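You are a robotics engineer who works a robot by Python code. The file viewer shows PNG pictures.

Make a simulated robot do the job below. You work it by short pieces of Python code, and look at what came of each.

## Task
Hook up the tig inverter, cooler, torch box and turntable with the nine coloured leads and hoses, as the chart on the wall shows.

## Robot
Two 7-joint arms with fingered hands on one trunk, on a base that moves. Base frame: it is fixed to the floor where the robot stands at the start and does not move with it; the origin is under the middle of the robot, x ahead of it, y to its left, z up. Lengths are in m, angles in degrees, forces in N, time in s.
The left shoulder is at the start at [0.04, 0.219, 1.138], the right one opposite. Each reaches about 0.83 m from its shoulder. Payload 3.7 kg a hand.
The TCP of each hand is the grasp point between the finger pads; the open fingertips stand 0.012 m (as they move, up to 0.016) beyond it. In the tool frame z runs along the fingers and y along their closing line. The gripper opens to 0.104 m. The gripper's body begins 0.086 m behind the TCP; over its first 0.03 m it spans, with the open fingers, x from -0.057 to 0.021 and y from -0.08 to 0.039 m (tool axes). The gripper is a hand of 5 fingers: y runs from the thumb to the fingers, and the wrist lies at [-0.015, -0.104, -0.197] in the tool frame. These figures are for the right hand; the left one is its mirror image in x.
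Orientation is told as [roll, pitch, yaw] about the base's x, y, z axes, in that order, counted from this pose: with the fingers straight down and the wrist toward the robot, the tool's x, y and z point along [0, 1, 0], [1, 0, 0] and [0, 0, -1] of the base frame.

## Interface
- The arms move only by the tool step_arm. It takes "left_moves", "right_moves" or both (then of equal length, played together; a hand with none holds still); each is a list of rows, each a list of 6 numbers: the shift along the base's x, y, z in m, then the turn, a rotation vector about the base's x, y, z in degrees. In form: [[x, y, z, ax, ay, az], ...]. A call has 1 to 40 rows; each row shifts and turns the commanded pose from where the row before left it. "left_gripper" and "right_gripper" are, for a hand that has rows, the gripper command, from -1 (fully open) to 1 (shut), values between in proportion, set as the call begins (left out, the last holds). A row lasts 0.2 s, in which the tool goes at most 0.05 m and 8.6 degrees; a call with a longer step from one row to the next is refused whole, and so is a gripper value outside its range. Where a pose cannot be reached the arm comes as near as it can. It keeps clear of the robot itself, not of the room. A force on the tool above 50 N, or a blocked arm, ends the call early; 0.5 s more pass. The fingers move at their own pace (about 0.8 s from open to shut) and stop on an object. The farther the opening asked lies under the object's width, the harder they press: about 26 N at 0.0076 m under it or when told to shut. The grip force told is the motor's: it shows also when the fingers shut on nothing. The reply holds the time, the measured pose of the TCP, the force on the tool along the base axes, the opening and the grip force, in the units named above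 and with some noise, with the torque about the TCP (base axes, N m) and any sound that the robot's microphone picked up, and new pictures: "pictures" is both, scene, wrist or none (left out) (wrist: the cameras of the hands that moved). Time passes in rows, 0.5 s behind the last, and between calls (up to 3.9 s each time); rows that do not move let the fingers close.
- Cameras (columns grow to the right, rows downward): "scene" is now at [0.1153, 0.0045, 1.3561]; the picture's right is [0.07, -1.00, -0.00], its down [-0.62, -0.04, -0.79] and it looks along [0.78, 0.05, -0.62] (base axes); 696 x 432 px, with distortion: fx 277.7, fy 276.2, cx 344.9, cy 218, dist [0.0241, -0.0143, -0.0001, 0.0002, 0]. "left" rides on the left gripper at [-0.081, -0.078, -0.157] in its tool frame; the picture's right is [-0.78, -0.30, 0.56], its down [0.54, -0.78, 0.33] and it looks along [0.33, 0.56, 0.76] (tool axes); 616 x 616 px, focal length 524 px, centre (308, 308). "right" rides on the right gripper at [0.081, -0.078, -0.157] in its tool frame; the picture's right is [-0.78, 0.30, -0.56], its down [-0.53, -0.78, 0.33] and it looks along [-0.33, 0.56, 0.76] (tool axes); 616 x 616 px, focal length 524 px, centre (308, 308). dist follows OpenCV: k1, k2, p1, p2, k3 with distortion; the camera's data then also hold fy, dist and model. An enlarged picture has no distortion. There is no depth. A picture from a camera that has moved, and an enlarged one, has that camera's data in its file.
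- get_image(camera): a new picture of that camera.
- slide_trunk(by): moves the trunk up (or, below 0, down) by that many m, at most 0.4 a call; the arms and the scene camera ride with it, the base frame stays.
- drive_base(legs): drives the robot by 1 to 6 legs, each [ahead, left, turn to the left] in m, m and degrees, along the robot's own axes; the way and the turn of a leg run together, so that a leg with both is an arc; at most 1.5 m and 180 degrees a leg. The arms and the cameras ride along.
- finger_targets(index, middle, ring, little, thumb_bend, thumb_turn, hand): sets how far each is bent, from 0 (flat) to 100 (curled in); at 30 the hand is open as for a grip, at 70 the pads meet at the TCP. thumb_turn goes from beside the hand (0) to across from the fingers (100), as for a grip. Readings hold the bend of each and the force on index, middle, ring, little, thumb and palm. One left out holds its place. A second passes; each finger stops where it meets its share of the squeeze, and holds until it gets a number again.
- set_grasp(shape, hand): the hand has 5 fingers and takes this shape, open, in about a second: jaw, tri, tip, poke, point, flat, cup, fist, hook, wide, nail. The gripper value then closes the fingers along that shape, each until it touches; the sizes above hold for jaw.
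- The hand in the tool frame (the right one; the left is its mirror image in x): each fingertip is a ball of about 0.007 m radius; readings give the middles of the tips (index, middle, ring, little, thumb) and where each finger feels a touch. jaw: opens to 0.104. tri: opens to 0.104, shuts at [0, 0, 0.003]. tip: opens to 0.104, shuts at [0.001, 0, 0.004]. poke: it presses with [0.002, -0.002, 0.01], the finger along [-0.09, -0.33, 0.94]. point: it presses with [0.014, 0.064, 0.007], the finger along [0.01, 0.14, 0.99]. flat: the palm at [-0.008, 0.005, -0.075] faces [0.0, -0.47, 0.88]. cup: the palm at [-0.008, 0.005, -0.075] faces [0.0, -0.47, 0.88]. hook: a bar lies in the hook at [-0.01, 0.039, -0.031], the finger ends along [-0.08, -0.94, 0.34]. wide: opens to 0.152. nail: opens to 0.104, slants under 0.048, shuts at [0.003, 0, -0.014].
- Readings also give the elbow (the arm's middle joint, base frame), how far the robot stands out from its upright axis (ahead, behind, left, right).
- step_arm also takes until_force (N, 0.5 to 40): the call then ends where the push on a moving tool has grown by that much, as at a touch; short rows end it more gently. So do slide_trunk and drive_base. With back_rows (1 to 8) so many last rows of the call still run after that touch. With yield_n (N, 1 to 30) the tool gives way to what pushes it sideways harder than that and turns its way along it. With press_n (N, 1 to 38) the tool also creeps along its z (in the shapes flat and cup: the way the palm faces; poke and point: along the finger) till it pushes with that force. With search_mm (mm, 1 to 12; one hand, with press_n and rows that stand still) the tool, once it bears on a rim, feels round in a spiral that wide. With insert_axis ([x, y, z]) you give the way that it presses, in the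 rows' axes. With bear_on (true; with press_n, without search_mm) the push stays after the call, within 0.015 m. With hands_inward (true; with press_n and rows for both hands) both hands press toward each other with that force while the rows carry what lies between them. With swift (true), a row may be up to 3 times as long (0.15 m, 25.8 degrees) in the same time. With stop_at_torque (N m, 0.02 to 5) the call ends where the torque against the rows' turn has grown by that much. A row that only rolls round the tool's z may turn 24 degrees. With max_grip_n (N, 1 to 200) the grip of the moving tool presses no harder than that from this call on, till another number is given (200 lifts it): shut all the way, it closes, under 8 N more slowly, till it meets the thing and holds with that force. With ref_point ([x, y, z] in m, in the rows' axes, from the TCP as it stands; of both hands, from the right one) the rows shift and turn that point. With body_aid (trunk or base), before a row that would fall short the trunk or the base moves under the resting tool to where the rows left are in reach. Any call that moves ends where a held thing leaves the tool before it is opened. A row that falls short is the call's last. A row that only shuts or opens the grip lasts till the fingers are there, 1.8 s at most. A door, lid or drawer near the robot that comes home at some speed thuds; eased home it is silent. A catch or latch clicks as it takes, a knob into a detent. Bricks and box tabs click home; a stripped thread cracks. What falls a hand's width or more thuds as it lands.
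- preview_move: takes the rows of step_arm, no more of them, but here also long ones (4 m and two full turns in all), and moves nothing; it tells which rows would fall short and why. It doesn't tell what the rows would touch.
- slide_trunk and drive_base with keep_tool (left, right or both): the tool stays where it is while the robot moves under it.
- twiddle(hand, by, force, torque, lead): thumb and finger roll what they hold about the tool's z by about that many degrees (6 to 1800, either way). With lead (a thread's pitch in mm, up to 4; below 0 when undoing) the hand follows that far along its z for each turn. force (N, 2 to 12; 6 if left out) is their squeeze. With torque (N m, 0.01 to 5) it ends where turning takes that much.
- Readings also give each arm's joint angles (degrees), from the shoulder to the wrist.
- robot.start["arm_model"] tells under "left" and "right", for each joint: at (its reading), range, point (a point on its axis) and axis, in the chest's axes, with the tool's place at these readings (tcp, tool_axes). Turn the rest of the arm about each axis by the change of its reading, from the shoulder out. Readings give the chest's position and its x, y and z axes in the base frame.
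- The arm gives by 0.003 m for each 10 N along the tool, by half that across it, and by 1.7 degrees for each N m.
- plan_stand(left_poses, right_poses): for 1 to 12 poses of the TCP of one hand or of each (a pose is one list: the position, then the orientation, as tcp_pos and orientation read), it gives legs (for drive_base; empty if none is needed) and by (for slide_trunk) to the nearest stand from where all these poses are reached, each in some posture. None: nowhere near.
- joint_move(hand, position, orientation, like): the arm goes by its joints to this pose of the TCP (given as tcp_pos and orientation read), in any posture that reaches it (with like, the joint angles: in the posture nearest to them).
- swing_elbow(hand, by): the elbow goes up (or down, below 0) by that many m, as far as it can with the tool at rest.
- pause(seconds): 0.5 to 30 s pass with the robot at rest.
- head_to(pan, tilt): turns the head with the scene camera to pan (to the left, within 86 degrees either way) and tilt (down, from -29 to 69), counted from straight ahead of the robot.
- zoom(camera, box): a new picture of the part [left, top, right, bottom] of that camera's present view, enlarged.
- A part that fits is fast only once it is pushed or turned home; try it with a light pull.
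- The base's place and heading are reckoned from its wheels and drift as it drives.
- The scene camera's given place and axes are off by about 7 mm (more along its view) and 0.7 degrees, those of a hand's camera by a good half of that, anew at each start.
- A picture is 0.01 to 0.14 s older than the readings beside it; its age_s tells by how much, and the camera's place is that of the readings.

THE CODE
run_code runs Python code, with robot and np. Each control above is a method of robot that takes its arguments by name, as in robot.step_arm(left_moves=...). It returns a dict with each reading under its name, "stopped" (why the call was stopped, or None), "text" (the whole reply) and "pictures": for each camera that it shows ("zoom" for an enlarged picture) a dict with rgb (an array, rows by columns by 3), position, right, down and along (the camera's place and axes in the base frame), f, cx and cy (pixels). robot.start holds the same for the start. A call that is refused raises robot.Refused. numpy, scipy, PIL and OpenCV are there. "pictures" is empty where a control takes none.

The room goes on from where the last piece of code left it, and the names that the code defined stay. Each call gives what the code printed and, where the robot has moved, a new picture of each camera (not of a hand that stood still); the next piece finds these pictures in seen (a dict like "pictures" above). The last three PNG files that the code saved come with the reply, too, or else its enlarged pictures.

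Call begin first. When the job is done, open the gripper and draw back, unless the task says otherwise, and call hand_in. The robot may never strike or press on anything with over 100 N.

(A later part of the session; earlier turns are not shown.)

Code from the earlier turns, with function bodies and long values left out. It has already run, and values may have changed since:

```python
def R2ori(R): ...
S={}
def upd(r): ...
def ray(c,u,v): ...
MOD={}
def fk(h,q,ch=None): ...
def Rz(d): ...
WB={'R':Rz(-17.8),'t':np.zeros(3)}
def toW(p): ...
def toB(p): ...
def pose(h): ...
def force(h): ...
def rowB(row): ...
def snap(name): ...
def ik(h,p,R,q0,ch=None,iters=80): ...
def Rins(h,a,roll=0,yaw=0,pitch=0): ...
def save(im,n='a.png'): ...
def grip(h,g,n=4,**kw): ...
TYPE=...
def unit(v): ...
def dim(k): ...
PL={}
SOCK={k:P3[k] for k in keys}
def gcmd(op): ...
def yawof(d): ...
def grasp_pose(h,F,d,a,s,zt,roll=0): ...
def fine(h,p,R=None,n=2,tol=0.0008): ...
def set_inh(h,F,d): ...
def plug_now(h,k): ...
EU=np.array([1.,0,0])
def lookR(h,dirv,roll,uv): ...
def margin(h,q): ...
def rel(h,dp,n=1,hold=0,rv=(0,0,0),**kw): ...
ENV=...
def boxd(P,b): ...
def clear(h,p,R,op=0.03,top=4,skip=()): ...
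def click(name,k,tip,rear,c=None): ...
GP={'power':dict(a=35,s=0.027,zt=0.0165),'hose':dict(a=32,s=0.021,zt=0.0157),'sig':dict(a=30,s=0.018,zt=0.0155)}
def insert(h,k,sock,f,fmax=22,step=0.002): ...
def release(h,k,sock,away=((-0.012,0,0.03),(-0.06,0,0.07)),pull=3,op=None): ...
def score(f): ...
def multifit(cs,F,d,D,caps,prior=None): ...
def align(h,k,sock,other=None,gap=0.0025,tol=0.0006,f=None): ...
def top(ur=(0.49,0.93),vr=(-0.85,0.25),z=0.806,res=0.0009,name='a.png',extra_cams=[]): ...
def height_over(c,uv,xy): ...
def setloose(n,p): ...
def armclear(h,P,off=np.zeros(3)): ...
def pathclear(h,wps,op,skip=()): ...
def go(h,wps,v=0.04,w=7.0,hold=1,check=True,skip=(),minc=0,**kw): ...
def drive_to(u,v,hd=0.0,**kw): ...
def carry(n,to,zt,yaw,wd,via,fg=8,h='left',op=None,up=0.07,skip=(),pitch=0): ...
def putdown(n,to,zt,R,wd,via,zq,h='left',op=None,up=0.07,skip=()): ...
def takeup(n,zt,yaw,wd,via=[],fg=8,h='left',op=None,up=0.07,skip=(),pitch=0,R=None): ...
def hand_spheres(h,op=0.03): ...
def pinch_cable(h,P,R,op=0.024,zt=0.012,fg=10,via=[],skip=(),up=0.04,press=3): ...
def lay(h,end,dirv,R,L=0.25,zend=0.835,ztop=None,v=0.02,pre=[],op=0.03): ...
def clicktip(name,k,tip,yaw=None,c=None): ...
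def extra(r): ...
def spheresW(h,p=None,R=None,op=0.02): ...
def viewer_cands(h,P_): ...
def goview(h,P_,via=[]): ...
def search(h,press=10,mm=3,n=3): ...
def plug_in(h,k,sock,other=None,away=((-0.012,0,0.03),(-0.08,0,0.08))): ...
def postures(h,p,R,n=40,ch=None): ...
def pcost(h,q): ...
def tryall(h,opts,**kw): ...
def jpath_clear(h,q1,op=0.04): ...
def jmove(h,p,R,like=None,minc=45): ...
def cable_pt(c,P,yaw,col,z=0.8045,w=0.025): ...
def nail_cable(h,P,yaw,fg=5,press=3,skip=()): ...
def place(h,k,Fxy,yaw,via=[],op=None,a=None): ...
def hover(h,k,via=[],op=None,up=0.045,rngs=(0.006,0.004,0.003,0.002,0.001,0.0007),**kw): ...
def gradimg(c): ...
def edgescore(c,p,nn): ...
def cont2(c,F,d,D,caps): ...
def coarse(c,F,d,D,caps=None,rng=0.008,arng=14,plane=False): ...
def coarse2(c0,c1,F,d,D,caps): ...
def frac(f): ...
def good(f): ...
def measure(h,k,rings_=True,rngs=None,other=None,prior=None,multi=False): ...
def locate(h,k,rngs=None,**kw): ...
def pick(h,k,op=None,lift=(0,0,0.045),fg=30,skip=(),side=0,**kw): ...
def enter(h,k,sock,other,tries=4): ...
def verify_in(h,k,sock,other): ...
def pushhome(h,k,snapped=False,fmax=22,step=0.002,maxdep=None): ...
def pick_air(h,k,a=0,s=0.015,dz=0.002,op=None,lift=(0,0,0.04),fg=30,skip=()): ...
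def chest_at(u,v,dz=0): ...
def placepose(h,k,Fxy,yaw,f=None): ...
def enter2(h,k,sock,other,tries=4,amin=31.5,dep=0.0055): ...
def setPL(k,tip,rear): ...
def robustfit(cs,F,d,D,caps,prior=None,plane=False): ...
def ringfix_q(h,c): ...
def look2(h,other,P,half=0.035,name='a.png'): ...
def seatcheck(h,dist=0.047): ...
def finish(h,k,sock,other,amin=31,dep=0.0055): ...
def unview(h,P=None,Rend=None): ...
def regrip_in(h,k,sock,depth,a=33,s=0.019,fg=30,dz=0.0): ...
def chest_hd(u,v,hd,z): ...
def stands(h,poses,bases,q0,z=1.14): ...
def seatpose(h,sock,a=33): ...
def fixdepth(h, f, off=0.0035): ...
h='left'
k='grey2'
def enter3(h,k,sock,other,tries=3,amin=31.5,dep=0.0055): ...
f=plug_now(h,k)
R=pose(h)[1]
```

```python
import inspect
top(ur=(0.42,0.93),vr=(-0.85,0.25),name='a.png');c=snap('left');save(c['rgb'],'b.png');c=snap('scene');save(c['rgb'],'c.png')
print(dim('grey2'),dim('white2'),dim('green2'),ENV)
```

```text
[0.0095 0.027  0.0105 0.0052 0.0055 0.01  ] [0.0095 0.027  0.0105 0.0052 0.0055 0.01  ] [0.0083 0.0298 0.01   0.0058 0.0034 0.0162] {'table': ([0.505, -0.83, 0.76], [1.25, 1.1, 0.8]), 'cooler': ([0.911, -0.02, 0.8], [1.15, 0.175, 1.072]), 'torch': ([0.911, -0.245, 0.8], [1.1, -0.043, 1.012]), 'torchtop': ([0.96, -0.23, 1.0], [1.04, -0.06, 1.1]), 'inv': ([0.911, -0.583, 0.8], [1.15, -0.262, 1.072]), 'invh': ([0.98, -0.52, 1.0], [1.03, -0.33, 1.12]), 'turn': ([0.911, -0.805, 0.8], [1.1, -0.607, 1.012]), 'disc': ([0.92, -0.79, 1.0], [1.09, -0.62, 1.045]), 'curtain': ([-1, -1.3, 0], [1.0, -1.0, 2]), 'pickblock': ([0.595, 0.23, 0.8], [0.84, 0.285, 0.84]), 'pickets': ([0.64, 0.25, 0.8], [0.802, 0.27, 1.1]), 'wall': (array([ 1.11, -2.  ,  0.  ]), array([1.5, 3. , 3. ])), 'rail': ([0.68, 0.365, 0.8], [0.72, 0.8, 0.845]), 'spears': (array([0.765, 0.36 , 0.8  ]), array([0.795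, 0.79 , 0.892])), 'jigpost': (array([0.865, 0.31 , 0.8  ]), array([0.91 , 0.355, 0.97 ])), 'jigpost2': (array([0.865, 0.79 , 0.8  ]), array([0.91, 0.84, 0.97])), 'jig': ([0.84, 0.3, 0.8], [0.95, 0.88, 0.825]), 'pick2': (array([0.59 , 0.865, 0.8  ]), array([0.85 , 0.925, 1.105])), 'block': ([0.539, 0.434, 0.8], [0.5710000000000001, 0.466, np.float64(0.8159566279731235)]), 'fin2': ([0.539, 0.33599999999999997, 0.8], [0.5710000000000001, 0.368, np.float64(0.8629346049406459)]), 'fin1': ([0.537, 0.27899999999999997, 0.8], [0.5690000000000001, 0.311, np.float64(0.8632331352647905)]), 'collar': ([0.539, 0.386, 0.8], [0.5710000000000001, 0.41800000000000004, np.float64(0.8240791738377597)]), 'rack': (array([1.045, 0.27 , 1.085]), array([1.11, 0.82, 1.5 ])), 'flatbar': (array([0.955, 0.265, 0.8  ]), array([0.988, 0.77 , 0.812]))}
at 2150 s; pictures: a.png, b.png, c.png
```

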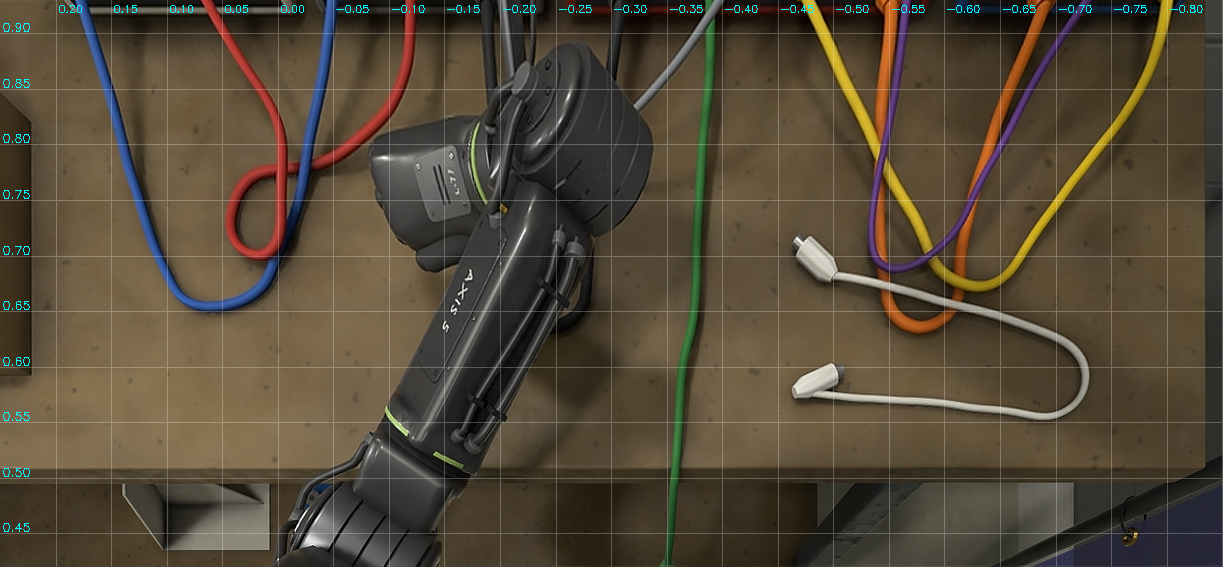

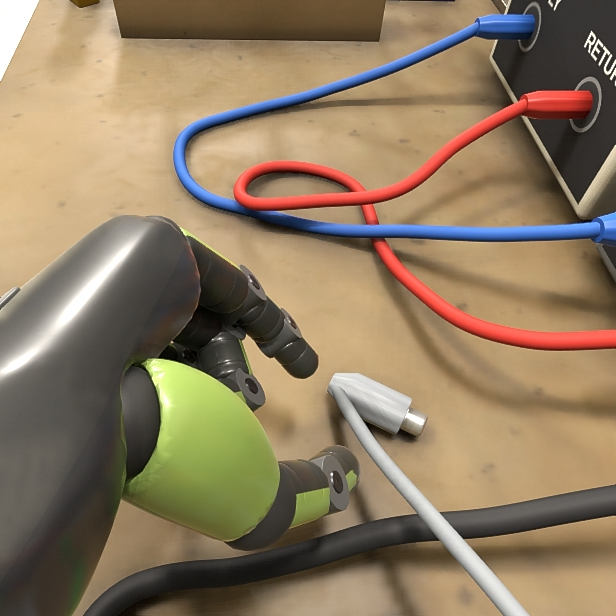

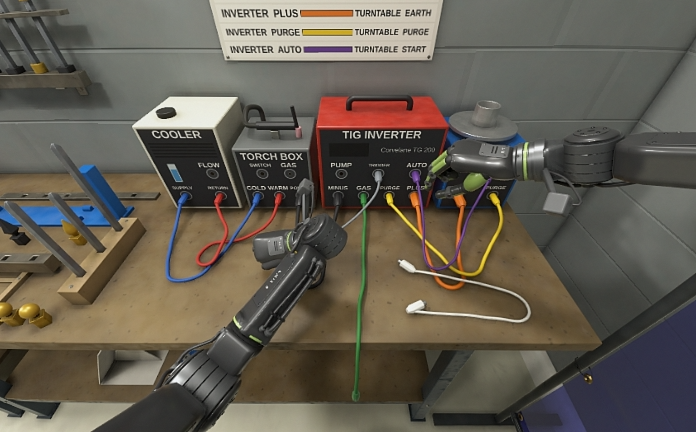

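```python
h='left';k='grey2'
click('left',k,(421,426),(332,381),c=snap('left'));f=locate(h,k)
print(toW(S['left_elbow']),pose(h)[0],R2ori(pose(h)[1]))
go(h,[(pose(h)[0]+[-0.02,0.02,0.08],None)])
print(toW(S['left_elbow']),S['left_joint angles'])
r=upd(robot.swing_elbow(hand='left',by=0.15));print(toW(S['left_elbow']),S['left_joint angles'],r['text'][:200])
print(SOCK)
```

```text
grey2 [ 0.7709 -0.1472  0.8097] -33.85191188670061
locate grey2 [ 0.7716 -0.1479  0.8104] yaw -33.2 pitch 0.5 moved [ 0.7 -0.7  0.7] [(173, 186, -0.02)] 
[ 0.3984 -0.1201  0.8943] [ 0.7213 -0.163   0.8566] [-39.     -0.1   102.032]
[ 0.3925 -0.1694  0.8904] [33.4, -8.6, -21.5, 100.4, -53.3, -115.5, 106.0]
[ 0.3925 -0.1694  0.8904] [33.4, -8.6, -21.6, 100.3, -53.4, -115.6, 106.2] clock: 2151.5
left_tcp_pos: [0.7162, 0.0746, 0.9364]
left_orientation: [-39.0, 0.0, 120.7]
left_ft_force: [0.3, 0.5, -0.5]
left_ft_torque: [0.0, -0.01, -0.03]
left_opening: 0.0307
left_finger_force: 0
{'c_supply': array([0.9108, 0.1283, 0.8603]), 'c_return': array([0.9108, 0.028 , 0.8603]), 'c_flow': array([0.9108, 0.028 , 0.9354]), 't_cold': array([ 0.9108, -0.0801,  0.8603]), 't_warm': array([ 0.9108, -0.1421,  0.8603]), 't_power': array([ 0.9108, -0.2042,  0.8603]), 't_switch': array([ 0.9108, -0.1071,  0.9354]), 't_gas': array([ 0.9108, -0.1821,  0.9354]), 'i_minus': array([ 0.9108, -0.3122,  0.8603]), 'i_gas': array([ 0.9108, -0.3853,  0.8603]), 'i_purge': array([ 0.9108, -0.4594,  0.8603]), 'i_plus': array([ 0.9108, -0.5325,  0.8603]), 'i_pump': array([ 0.9108, -0.3221,  0.9354]), 'i_trigger': array([ 0.9108, -0.4224,  0.9354]), 'i_auto': array([ 0.9108, -0.5224,  0.9354]), 'u_earth': array([ 0.9108, -0.6573,  0.8603]), 'u_purge': array([ 0.9108, -0.7575,  0.8603]), 'u_start': array([ 0.9108, -0.7075,  0.9354])}
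at 2152 s; pictures: scene, left, 3209_zoom.png
```

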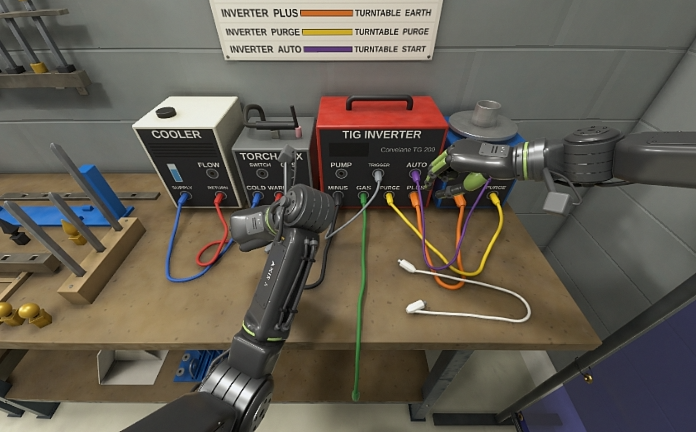

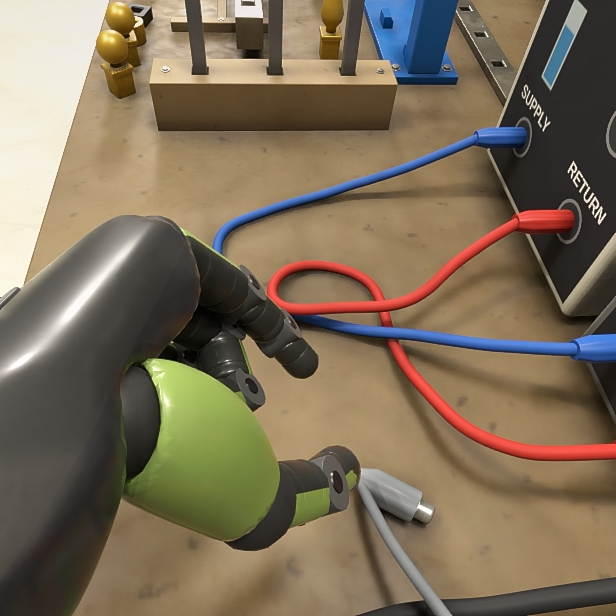

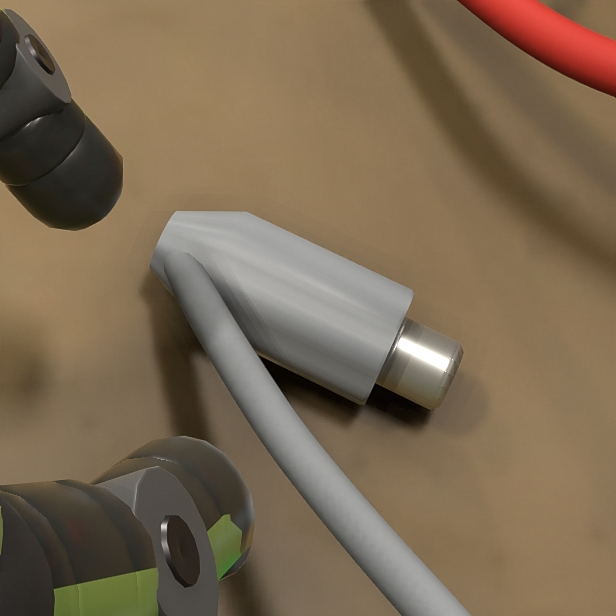

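```python
p,R=pose('left')
go('left',[(np.array([0.68,-0.10,1.02]),Rins('left',25,0,-15)),(np.array([0.64,-0.02,1.06]),Rins('left',10,0,-55))])
print(toW(S['left_elbow']),S['left_joint angles'])
r=upd(robot.swing_elbow(hand='left',by=0.12));print(toW(S['left_elbow']),S['left_joint angles'])
top(ur=(0.42,0.93),vr=(-0.6,0.2),name='a.png',res=0.0007)
```

```text
[ 0.4802 -0.217   1.0228] [63.6, -20.4, 32.7, 118.4, -48.7, -115.7, -19.9]
[ 0.4776 -0.2195  1.0224] [63.3, -20.4, 32.6, 118.6, -48.7, -115.8, -19.9]
at 2155 s; pictures: scene, left, a.png
```

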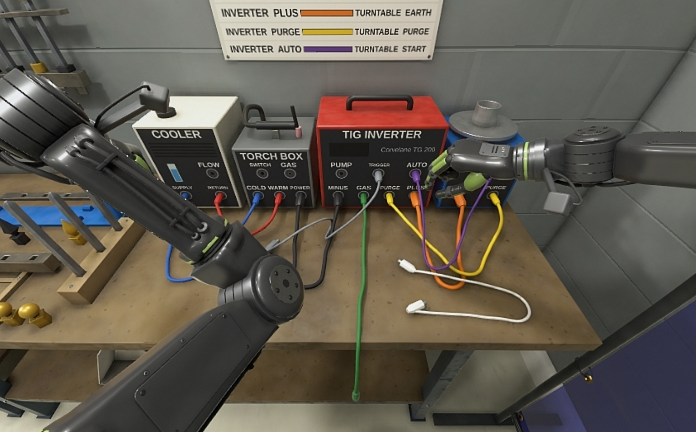

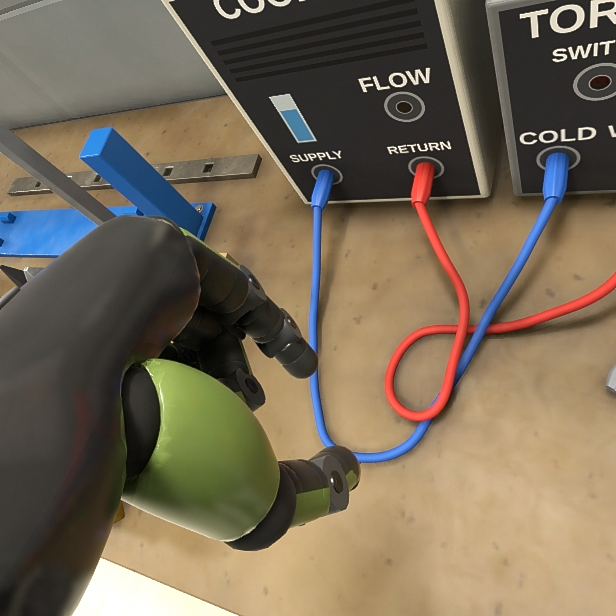

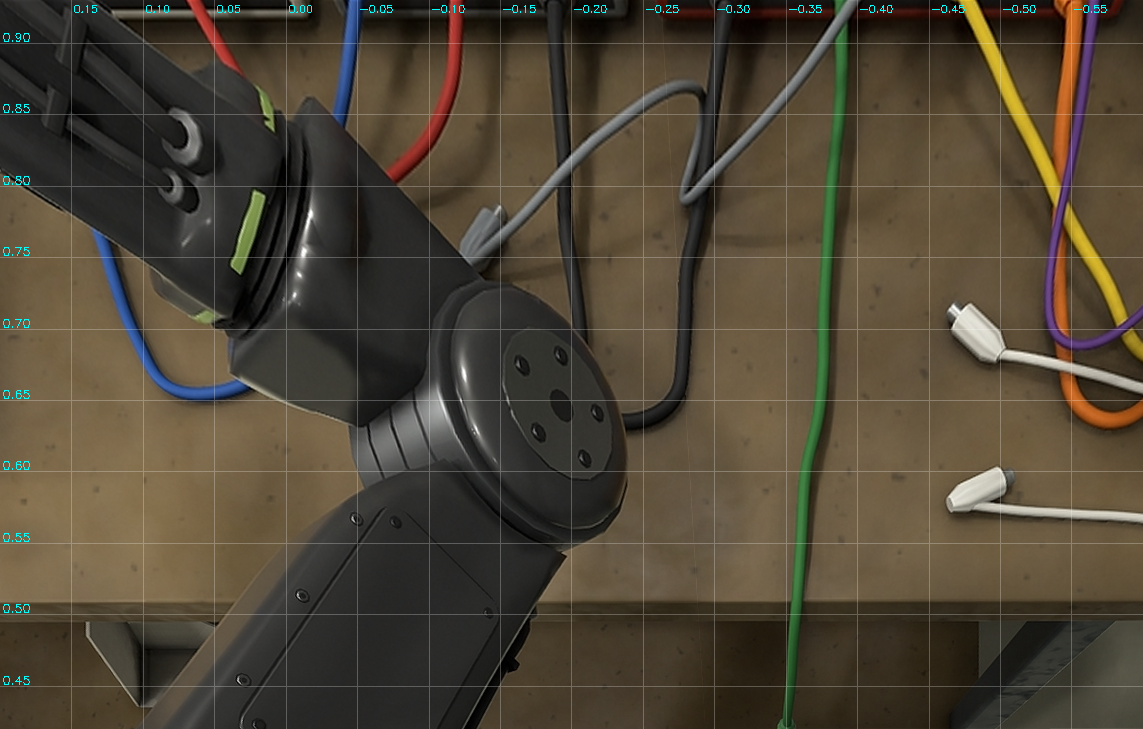

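```python
print(MOD['left']['rng'].T,MOD['right']['rng'].T)
print(S['right_joint angles'],S['left_joint angles'])
def sols(h,p,R,ch=None,n=60,seed=0):
    rs=np.random.RandomState(seed);m=MOD[h]['rng'];out=[]
    for i in range(n):
        q,e=ik(h,p,R,rs.uniform(m[:,0],m[:,1]),ch)
        if e==0:
            P=fk(h,q,ch)[2];out.append((round(margin(h,q)),q.round(0).astype(int).tolist(),P[3].round(2).tolist(),armclear(h,P)))
    return sorted(out,reverse=True)
for s_ in sols('left',*pose('left'))[:16]:print(s_)
print()
for s_ in sols('left',*seatpose('left','t_switch') if False else (SOCK['t_switch']-0.02*EU,Rins('left',35)),ch=chest_hd(0.218,-0.335,0,1.14))[:12]:print(s_)
```

```text
[[ -66.  -23. -147.    2. -164. -115. -172.]
 [ 170.  147.  147.  144.  164.  115.  172.]] [[ -66.  -23. -147.    2. -164. -115. -172.]
 [ 170.  147.  147.  144.  164.  115.  172.]]
[131.9, 49.8, -147.0, 99.0, -161.3, -26.1, -105.1] [63.3, -20.4, 32.6, 118.6, -48.7, -115.8, -19.9]
(26, [132, 66, -118, 118, -107, 80, -90], [0.32, 0.17, 1.23], (268, 'link3', 'pickets'))
(26, [-40, 116, 52, 118, 75, -76, 91], [0.31, 0.16, 1.25], (275, 'link3', 'pickets'))
(25, [-29, 122, 38, 118, 79, -68, 93], [0.3, 0.15, 1.29], (286, 'link3', 'pickets'))
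(23, [103, 68, -83, 118, -113, 92, -94], [0.34, 0.17, 1.18], (247, 'link3', 'pickets'))
(18, [-22, 129, 26, 118, 83, -59, 95], [0.3, 0.13, 1.33], (293, 'link3', 'pickets'))
(18, [-22, 129, 26, 118, 83, -59, 95], [0.3, 0.13, 1.33], (293, 'link3', 'pickets'))
(13, [145, 62, -134, 118, -103, 73, -88], [0.31, 0.16, 1.27], (280, 'link3', 'pickets'))
(7, [68, 59, -40, 118, 56, -108, 77], [0.37, 0.15, 1.09], (223, 'link3', 'pickets'))
(6, [67, 58, -37, 118, -125, 109, -104], [0.37, 0.15, 1.09], (222, 'link3', 'pickets'))
(5, [151, 58, -142, 118, 79, -68, 93], [0.3, 0.15, 1.29], (286, 'link3', 'pickets'))
(3, [64, 56, -33, 118, -127, 112, -106], [0.38, 0.14, 1.08], (221, 'link3', 'pickets'))
(3, [64, 56, -34, 118, -127, 112, -106], [0.38, 0.14, 1.08], (221, 'link3', 'pickets'))
(2, [-15, 145, 9, 118, 91, -41, 96], [0.29, 0.07, 1.39], (295, 'link3', 'pickets'))
(1, [153, 57, -146, 118, -100, 66, -87], [0.3, 0.14, 1.3], (288, 'link3', 'pickets'))
(1, [153, 56, -146, 118, -100, 66, -86], [0.3, 0.14, 1.3], (289, 'link3', 'pickets'))
(1, [61, 54, -29, 118, 50, -114, 72], [0.38, 0.14, 1.06], (220, 'link1', 'pickets'))

(19, [105, 18, -128, 72, -114, 78, -17], [0.56, -0.04, 1.21], (103, 'link3', 'inv'))
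(19, [88, 24, -97, 72, 43, -93, 153], [0.56, -0.01, 1.13], (103, 'link3', 'inv'))
(17, [51, 0, -18, 72, -31, -98, 106], [0.52, -0.13, 0.96], (96, 'link1', 'table'))
(16, [51, -1, -17, 72, 148, 98, -75], [0.52, -0.13, 0.96], (95, 'link1', 'table'))
(16, [50, -7, -8, 72, -41, -94, 100], [0.51, -0.16, 0.95], (91, 'link1', 'table'))
(13, [97, 22, -113, 72, 55, -86, 159], [0.56, -0.02, 1.17], (103, 'link3', 'inv'))
(13, [78, 24, -79, 72, -151, 99, -36], [0.55, -0.01, 1.08], (103, 'link3', 'inv'))
(13, [69, 21, -63, 72, 15, -102, 135], [0.55, -0.02, 1.04], (103, 'link3', 'inv'))
(13, [56, 9, -33, 72, -14, -102, 116], [0.53, -0.08, 0.98], (103, 'link3', 'inv'))
(13, [49, -10, -4, 72, -45, -92, 97], [0.51, -0.17, 0.95], (92, 'link1', 'table'))
(10, [49, -13, 1, 72, 130, 89, -85], [0.51, -0.19, 0.95], (94, 'link1', 'table'))
(8, [49, -15, 4, 72, 127, 87, -87], [0.5, -0.2, 0.96], (96, 'link1', 'table'))
at 2155 s; pictures: none, as the robot has not moved
```

```python
def jpath(h,q1,q0=None,n=21):
    q0=np.array(S[h+'_joint angles'] if q0 is None else q0,float);out=[]
    for t in np.linspace(0,1,n):
        q=q0*(1-t)+np.array(q1)*t;p,R,P=fk(h,q);out.append((clear(h,p,R,0.04,1)[0],armclear(h,P),p.round(2).tolist(),P[3].round(2).tolist()))
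    return out
Pt=np.array([0.66,-0.06,1.06]);Rt=Rins('left',15,0,-45)
q1,e=ik('left',Pt,Rt,[110,50,-95,105,60,-90,100]);print(q1.round(0),e,margin('left',q1))
for o in jpath('left',q1,n=11):print(o)
print(GP,TYPE);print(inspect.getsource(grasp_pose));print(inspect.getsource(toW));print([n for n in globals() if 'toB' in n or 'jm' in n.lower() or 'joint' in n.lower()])
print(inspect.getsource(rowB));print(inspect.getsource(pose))
```

```text
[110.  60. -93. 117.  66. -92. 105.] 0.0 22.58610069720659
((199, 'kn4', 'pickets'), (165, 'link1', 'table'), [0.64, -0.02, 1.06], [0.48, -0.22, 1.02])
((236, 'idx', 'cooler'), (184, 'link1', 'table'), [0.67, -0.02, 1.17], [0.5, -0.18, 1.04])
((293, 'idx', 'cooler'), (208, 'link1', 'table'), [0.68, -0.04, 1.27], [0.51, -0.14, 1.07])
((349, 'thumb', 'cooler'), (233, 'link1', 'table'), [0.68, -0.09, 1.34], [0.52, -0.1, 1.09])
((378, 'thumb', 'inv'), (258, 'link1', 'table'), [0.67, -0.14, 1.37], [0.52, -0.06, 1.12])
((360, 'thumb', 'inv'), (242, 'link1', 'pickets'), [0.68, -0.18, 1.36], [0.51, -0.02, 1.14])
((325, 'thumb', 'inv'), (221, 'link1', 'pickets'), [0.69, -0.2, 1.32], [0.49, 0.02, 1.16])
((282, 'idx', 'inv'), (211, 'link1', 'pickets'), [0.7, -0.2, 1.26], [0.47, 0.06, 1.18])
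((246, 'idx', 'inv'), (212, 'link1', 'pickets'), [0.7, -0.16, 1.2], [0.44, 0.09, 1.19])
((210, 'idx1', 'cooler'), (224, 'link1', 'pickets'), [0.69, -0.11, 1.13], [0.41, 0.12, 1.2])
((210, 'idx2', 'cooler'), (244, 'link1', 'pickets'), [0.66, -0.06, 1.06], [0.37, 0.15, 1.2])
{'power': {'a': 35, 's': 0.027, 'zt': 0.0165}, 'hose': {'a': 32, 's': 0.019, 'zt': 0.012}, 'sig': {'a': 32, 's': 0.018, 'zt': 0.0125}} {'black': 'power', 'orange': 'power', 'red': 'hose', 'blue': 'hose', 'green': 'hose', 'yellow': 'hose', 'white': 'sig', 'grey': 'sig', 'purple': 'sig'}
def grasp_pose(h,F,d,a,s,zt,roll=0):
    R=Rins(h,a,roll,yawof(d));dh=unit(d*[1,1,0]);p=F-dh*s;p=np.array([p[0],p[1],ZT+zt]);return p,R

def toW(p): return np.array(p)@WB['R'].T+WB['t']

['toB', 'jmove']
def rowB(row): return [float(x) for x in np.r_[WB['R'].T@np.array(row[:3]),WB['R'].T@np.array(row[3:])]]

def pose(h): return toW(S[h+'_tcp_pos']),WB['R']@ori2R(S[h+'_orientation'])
at 2155 s; pictures: none, as the robot has not moved
```

```python
try:
    r=upd(robot.joint_move(hand='left',position=[float(x) for x in toB(Pt)],orientation=[float(x) for x in R2ori(WB['R'].T@Rt)],like=[float(x) for x in q1]))
    print(r['stopped'],S['left_joint angles'],pose('left')[0],toW(S['left_elbow']))
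except robot.Refused as ex: print('refused',ex)
top(ur=(0.42,0.93),vr=(-0.6,0.2),name='a.png',res=0.0007)
```

```text
None [106.7, 60.0, -88.9, 117.2, 65.3, -94.3, 103.9] [ 0.6618 -0.0597  1.0592] [0.3698 0.1483 1.1898]
at 2159 s; pictures: scene, left, a.png
```

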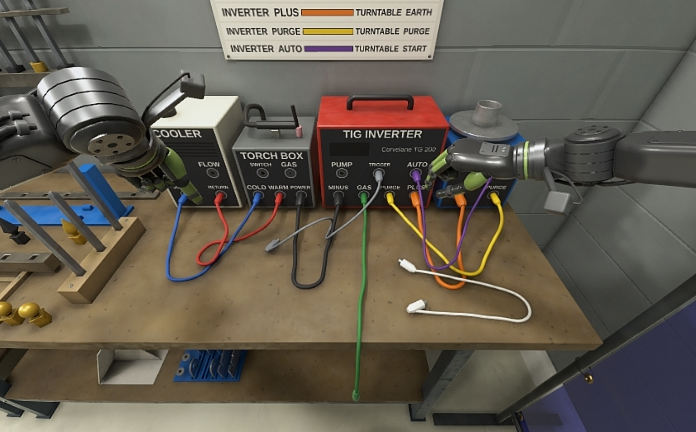

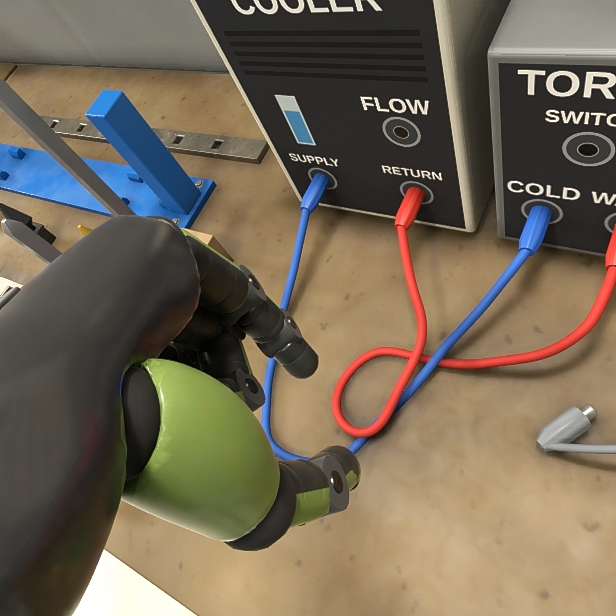

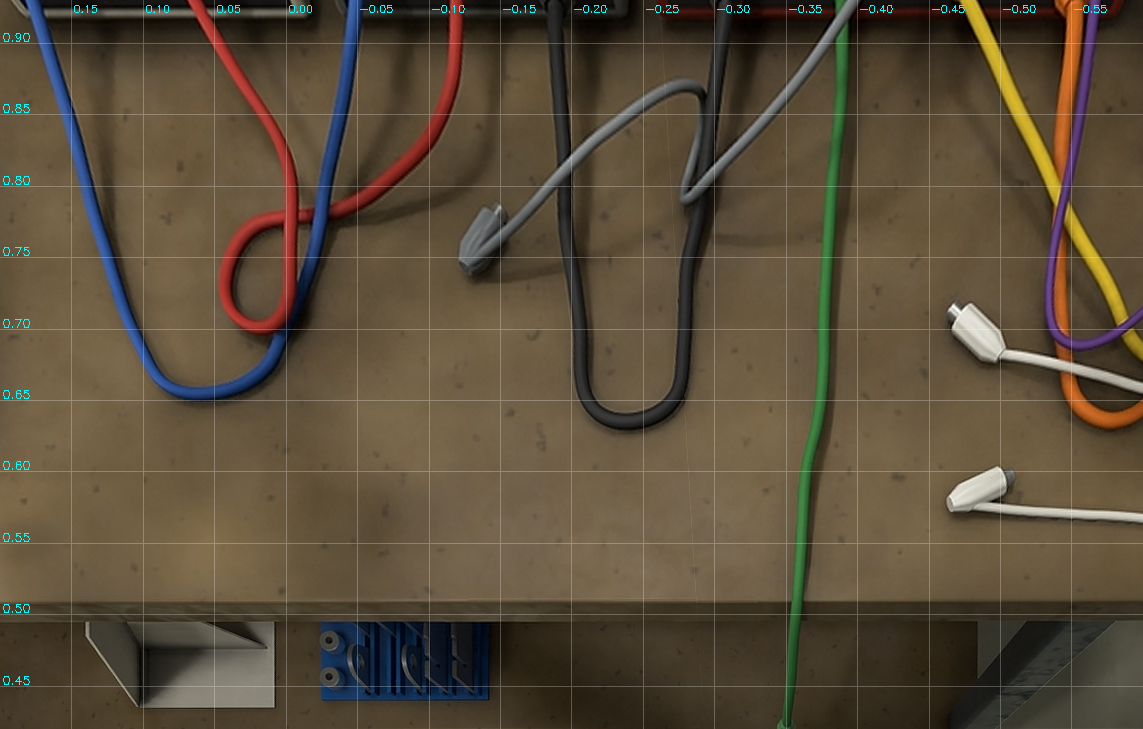

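```python
c=snap('left');cs_=snap('scene')
A0=np.array([0.745,-0.13,0.806]);A1=np.array([0.79,-0.183,0.806])
n1=unit(np.cross(A0-cs_['position'],A1-cs_['position']))
o,d0=ray(c,543,446);o,d1=ray(c,612,451);n2=unit(np.cross(d0,d1))
dc=unit(np.cross(n1,n2));dc*=np.sign(-dc[1]);print(dc,yawof(dc),np.degrees(np.arcsin(dc[2])),np.degrees(np.arccos(dc@PL['grey2'][1])),n1@n2)
f=hover('left','grey2',a=37,s=0.016)
print(S['left_joint angles'])
```

```text
[ 0.1374 -0.8533  0.503 ] -80.85290877249537 30.199127779207732 54.11036678050595 0.8263264189287983
clear []
locate grey2 [ 0.769  -0.1471  0.8108] yaw -32.0 pitch -1.4 moved [-2.6  0.8  0.4] [(148, 172, -0.13)] 
[75.0, 49.0, -99.0, 111.8, 20.8, -76.1, 149.3]
at 2161 s; pictures: scene, left, 3232_zoom.png
```

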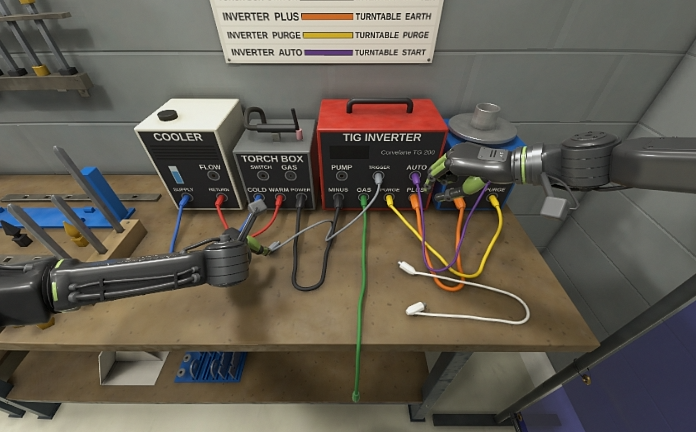

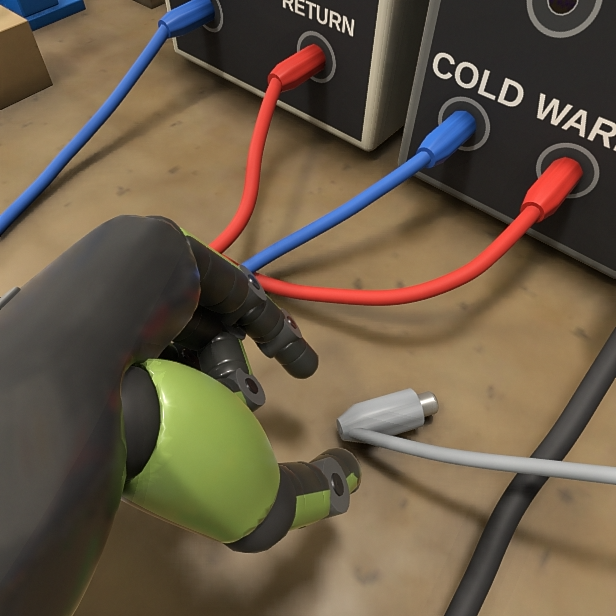

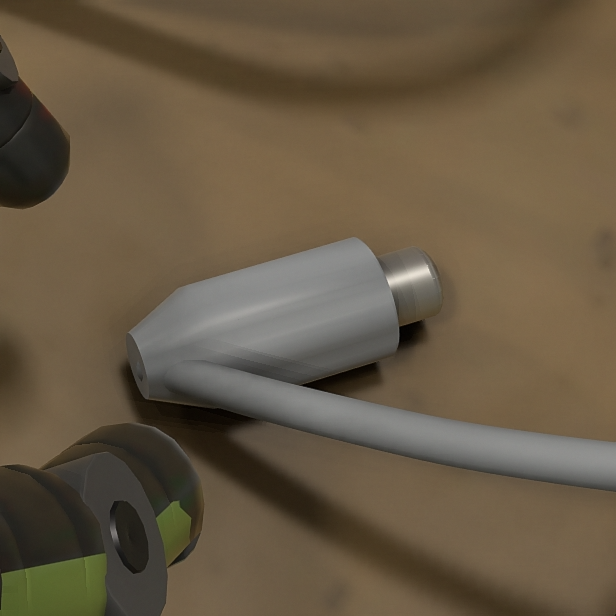

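```python
for a_ in(30,33,36,39):
    print(a_,[(s_,clear('left',SOCK['t_switch']-s_*EU+[0,0,0.003],Rins('left',a_),0.019,1)[0]) for s_ in(0.014,0.016,0.018)])
h='left';k='grey2'
F,d=PL[k];p,R=grasp_pose(h,F,d,38,0.0165,0.012)
go(h,[(p+[0,0,0.035]-0.012*d,R)],v=0.012,left_gripper=gcmd(0.044))
go(h,[(p+[0,0,0.012]-0.008*d,R)],v=0.008,hold=2)
f=locate(h,k);print(force(h),S[h+'_finger forces'])
```

```text
30 [(0.014, (5, 'idx', 'torch')), (0.016, (7, 'idx', 'torch')), (0.018, (9, 'idx', 'torch'))]
33 [(0.014, (5, 'idx', 'torch')), (0.016, (7, 'idx', 'torch')), (0.018, (9, 'idx', 'torch'))]
36 [(0.014, (4, 'idx', 'torch')), (0.016, (6, 'idx', 'torch')), (0.018, (8, 'idx', 'torch'))]
39 [(0.014, (4, 'idx', 'torch')), (0.016, (6, 'idx', 'torch')), (0.018, (8, 'idx', 'torch'))]
locate grey2 [ 0.7705 -0.1463  0.8104] yaw -31.1 pitch -3.1 moved [ 1.5  0.8 -0.4] [(164, 180, -0.09)] 
[ 0.2849  0.5374 -0.2   ] [0.1, 0.0, 0.0, 0.0, 0.1, 0.0]
at 2164 s; pictures: scene, left, 3239_zoom.png
```

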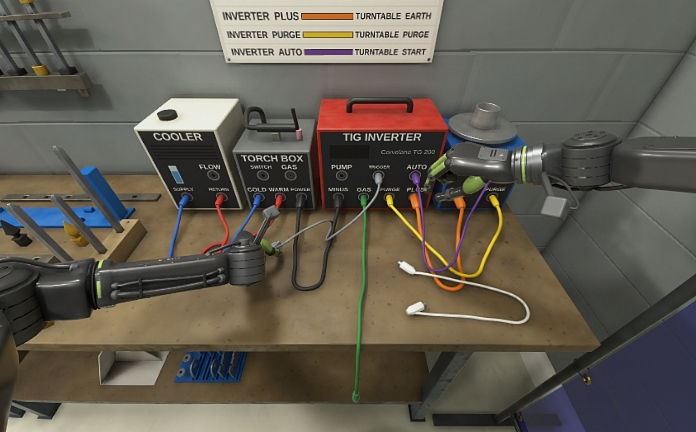

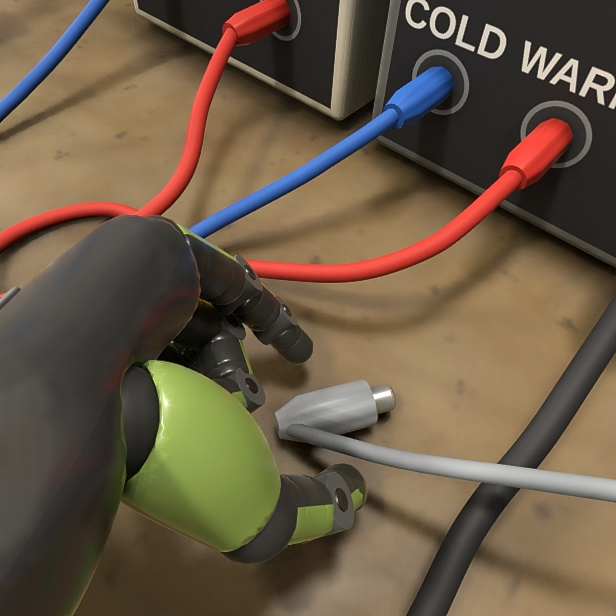

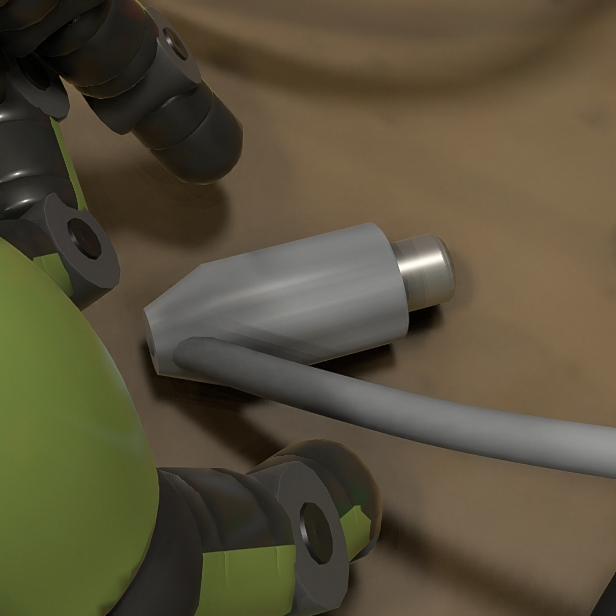

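```python
F,d=PL[k];p,R=grasp_pose(h,F,d,38,0.0165,0.012)
fine(h,p+[0,0,0.010]-0.008*d,R)
r=rel(h,p-0.008*d-[0,0,0.0005]-pose(h)[0],5,2,until_force=3);print(((pose(h)[0]-p)*1000).round(1),force(h).round(1),S[h+'_finger forces'])
dh=unit(d*[1,1,0]);r=rel(h,dh*((p-pose(h)[0])@dh),4,1,until_force=3)
grip(h,gcmd(0.031),3);print(((pose(h)[0]-p)*1000).round(1),force(h).round(1),S[h+'_finger forces'])
f=locate(h,k)
```

```text
[-6.2  6.7 -0.6] [0.5 0.  1. ] [0.0, 0.0, 0.0, 0.0, 0.7, 0.0]
[0.7 2.5 0.8] [-0.2  1.1  3.3] [0.3, 0.0, 0.0, 0.1, 3.1, 0.0]
locate grey2 [ 0.7677 -0.1455  0.8101] yaw -38.4 pitch -3.5 moved [-2.8  0.7 -0.3] [(142, 167, -0.05)]
at 2170 s; pictures: scene, left, 3247_zoom.png
```

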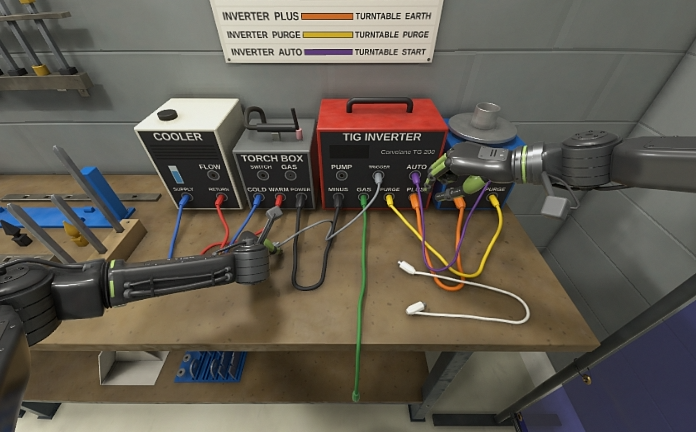

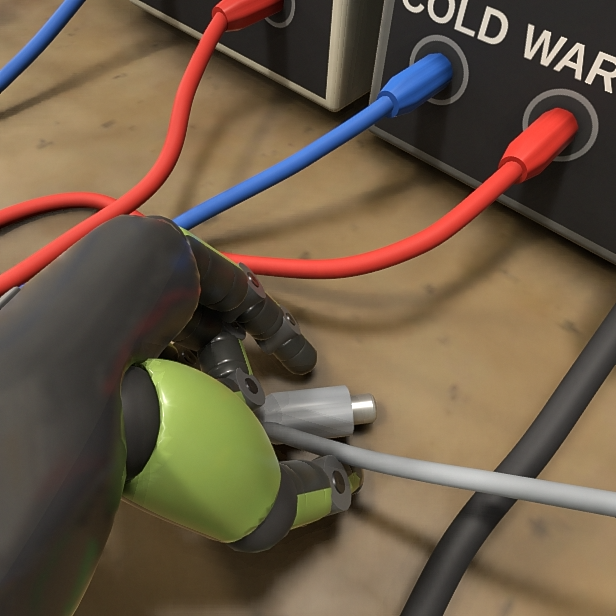

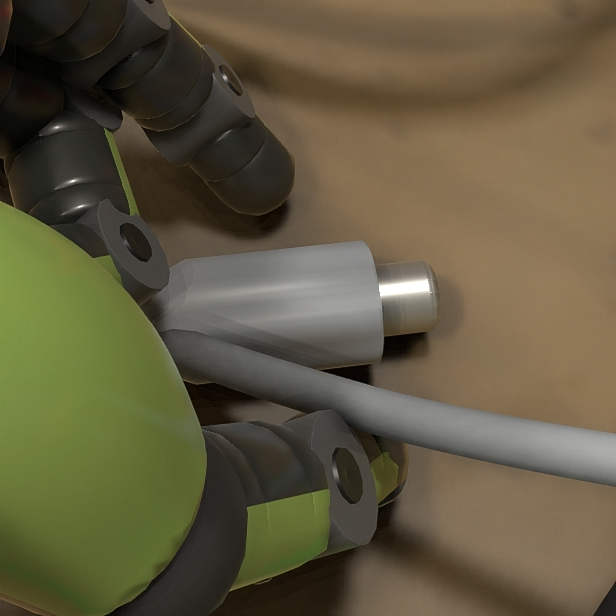

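```python
F,d=PL[k];p,R=grasp_pose(h,F,Rz(1.5)@d,38,0.0165,0.0128)
go(h,[(p,R)],v=0.003,w=2,check=False,hold=2);print(((pose(h)[0]-p)*1000).round(1),force(h).round(1),S[h+'_finger forces'])
f=locate(h,k)
r=grip(h,1,7,max_grip_n=30);print('shut',S[h+'_opening'],S[h+'_finger forces'],force(h).round(1),extra(r))
set_inh(h,*PL[k])
r=go(h,[(pose(h)[0]+[0,0,0.04],None)],v=0.008,hold=2);print('lifted',S[h+'_opening'],S[h+'_finger forces'])
f=measure(h,k,rings_=False)
```

```text
[-0.4 -2.  -1.1] [ 0.1 -0.6  2.6] [0.1, 0.0, 0.0, 0.0, 2.7, 0.1]
locate grey2 [ 0.7683 -0.1457  0.81  ] yaw -38.6 pitch -3.6 moved [ 0.6 -0.1 -0.1] [(134, 161, -0.06)] 
shut 0.0068 [28.0, 0.0, 0.0, 0.0, 26.9, 0.0] [-0.3  0.3  2.7] []
lifted 0.0057 [12.0, 0.0, 0.0, 0.0, 12.1, 0.1]
  tip [ 0.7697 -0.1603  0.8487] yaw -56.5 pitch -1.3 | toolF [-12.2  -6.9  12.2] a 39.4 dy -0.33 [(88, 95, -0.14)]
at 2175 s; pictures: scene, left, 3251_zoom.png, 3258_zoom.png
```

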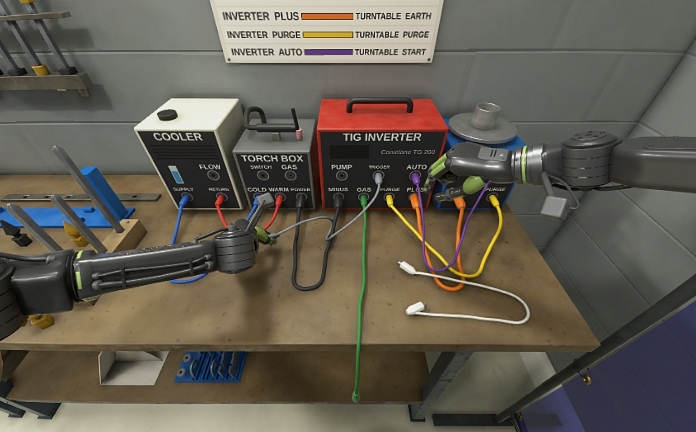

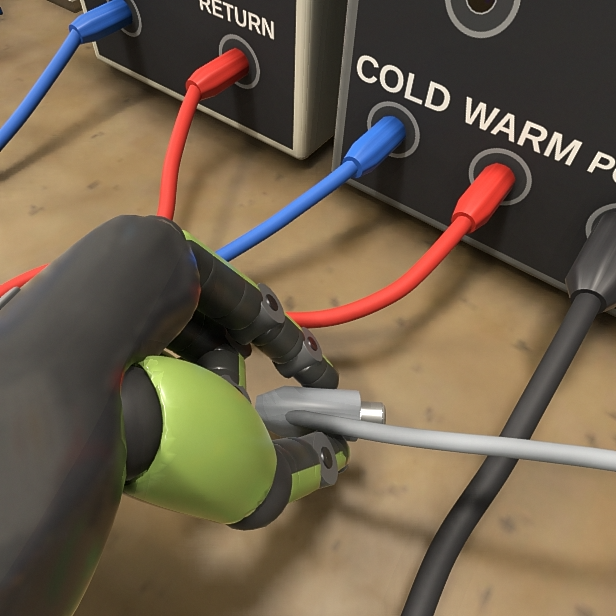

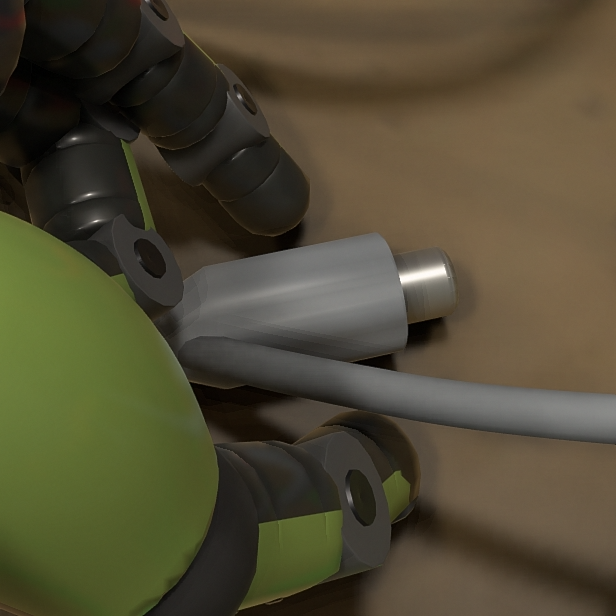

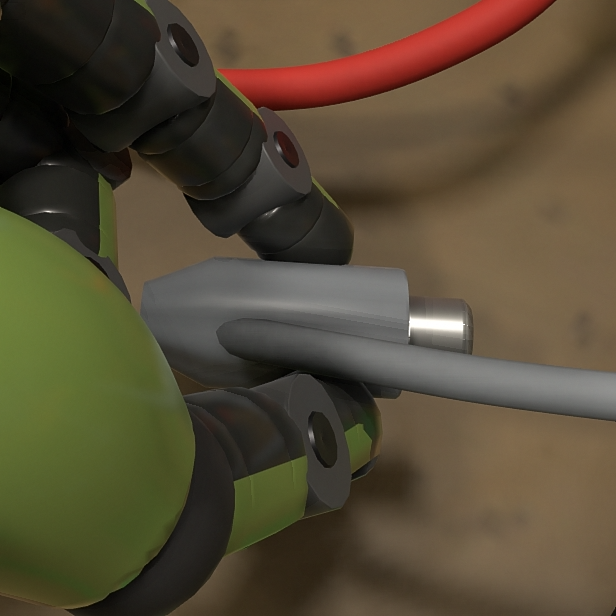

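```python
p,R=pose(h);R2=Rz(-17)@R
go(h,[(np.array([0.755,-0.125,0.835]),R2)],v=0.01,w=3)
r=rel(h,[0,0,-0.024],8,1,until_force=2.5);print(pose(h)[0],force(h).round(1))
rel(h,[0,0,0.002],1,1)
for o_ in(0.014,0.022,0.032):grip(h,gcmd(o_),3)
go(h,[(pose(h)[0]+[0,0.012,0.035],None)],v=0.008,hold=3)
print(S['left_joint angles'])
```

```text
[ 0.7546 -0.1262  0.8141] [0.1 0.2 0.7]
[77.3, 54.3, -101.2, 101.3, 24.3, -44.9, 130.2]
at 2186 s; pictures: scene, left
```

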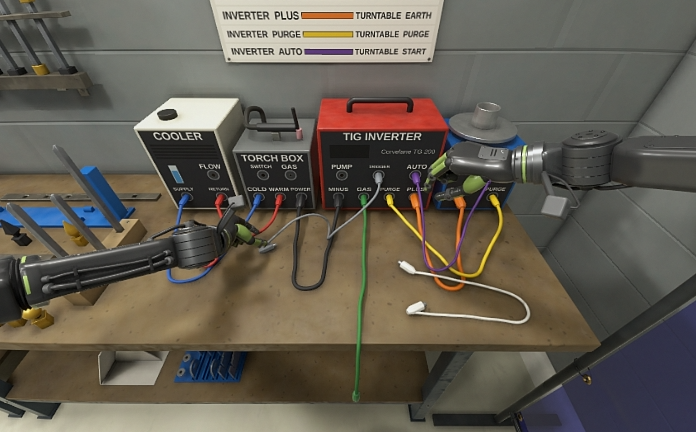

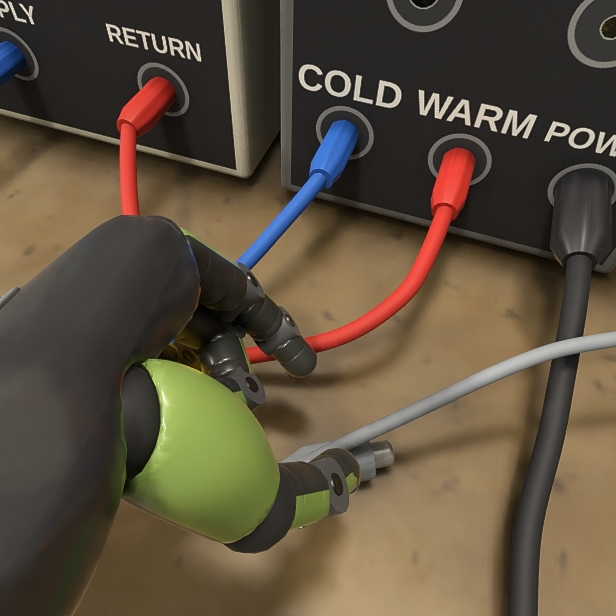

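```python
c=snap('left');click('left',k,(393,453),(295,470),c=c)
f=hover(h,k,a=38,s=0.017,zt=0.0135)
c=f['cs'][0] if 'cs' in f else None
print(S['left_joint angles'])
```

```text
grey2 [ 0.7643 -0.1422  0.8097] -60.19618126319445
clear []
locate grey2 [ 0.7632 -0.1384  0.8104] yaw -58.9 pitch 0.2 moved [-1.1  3.8  0.7] [(140, 166, -0.15)] 
[79.5, 61.0, -104.5, 105.5, 24.5, -37.0, 125.8]
at 2188 s; pictures: scene, left, 3275_zoom.png
```

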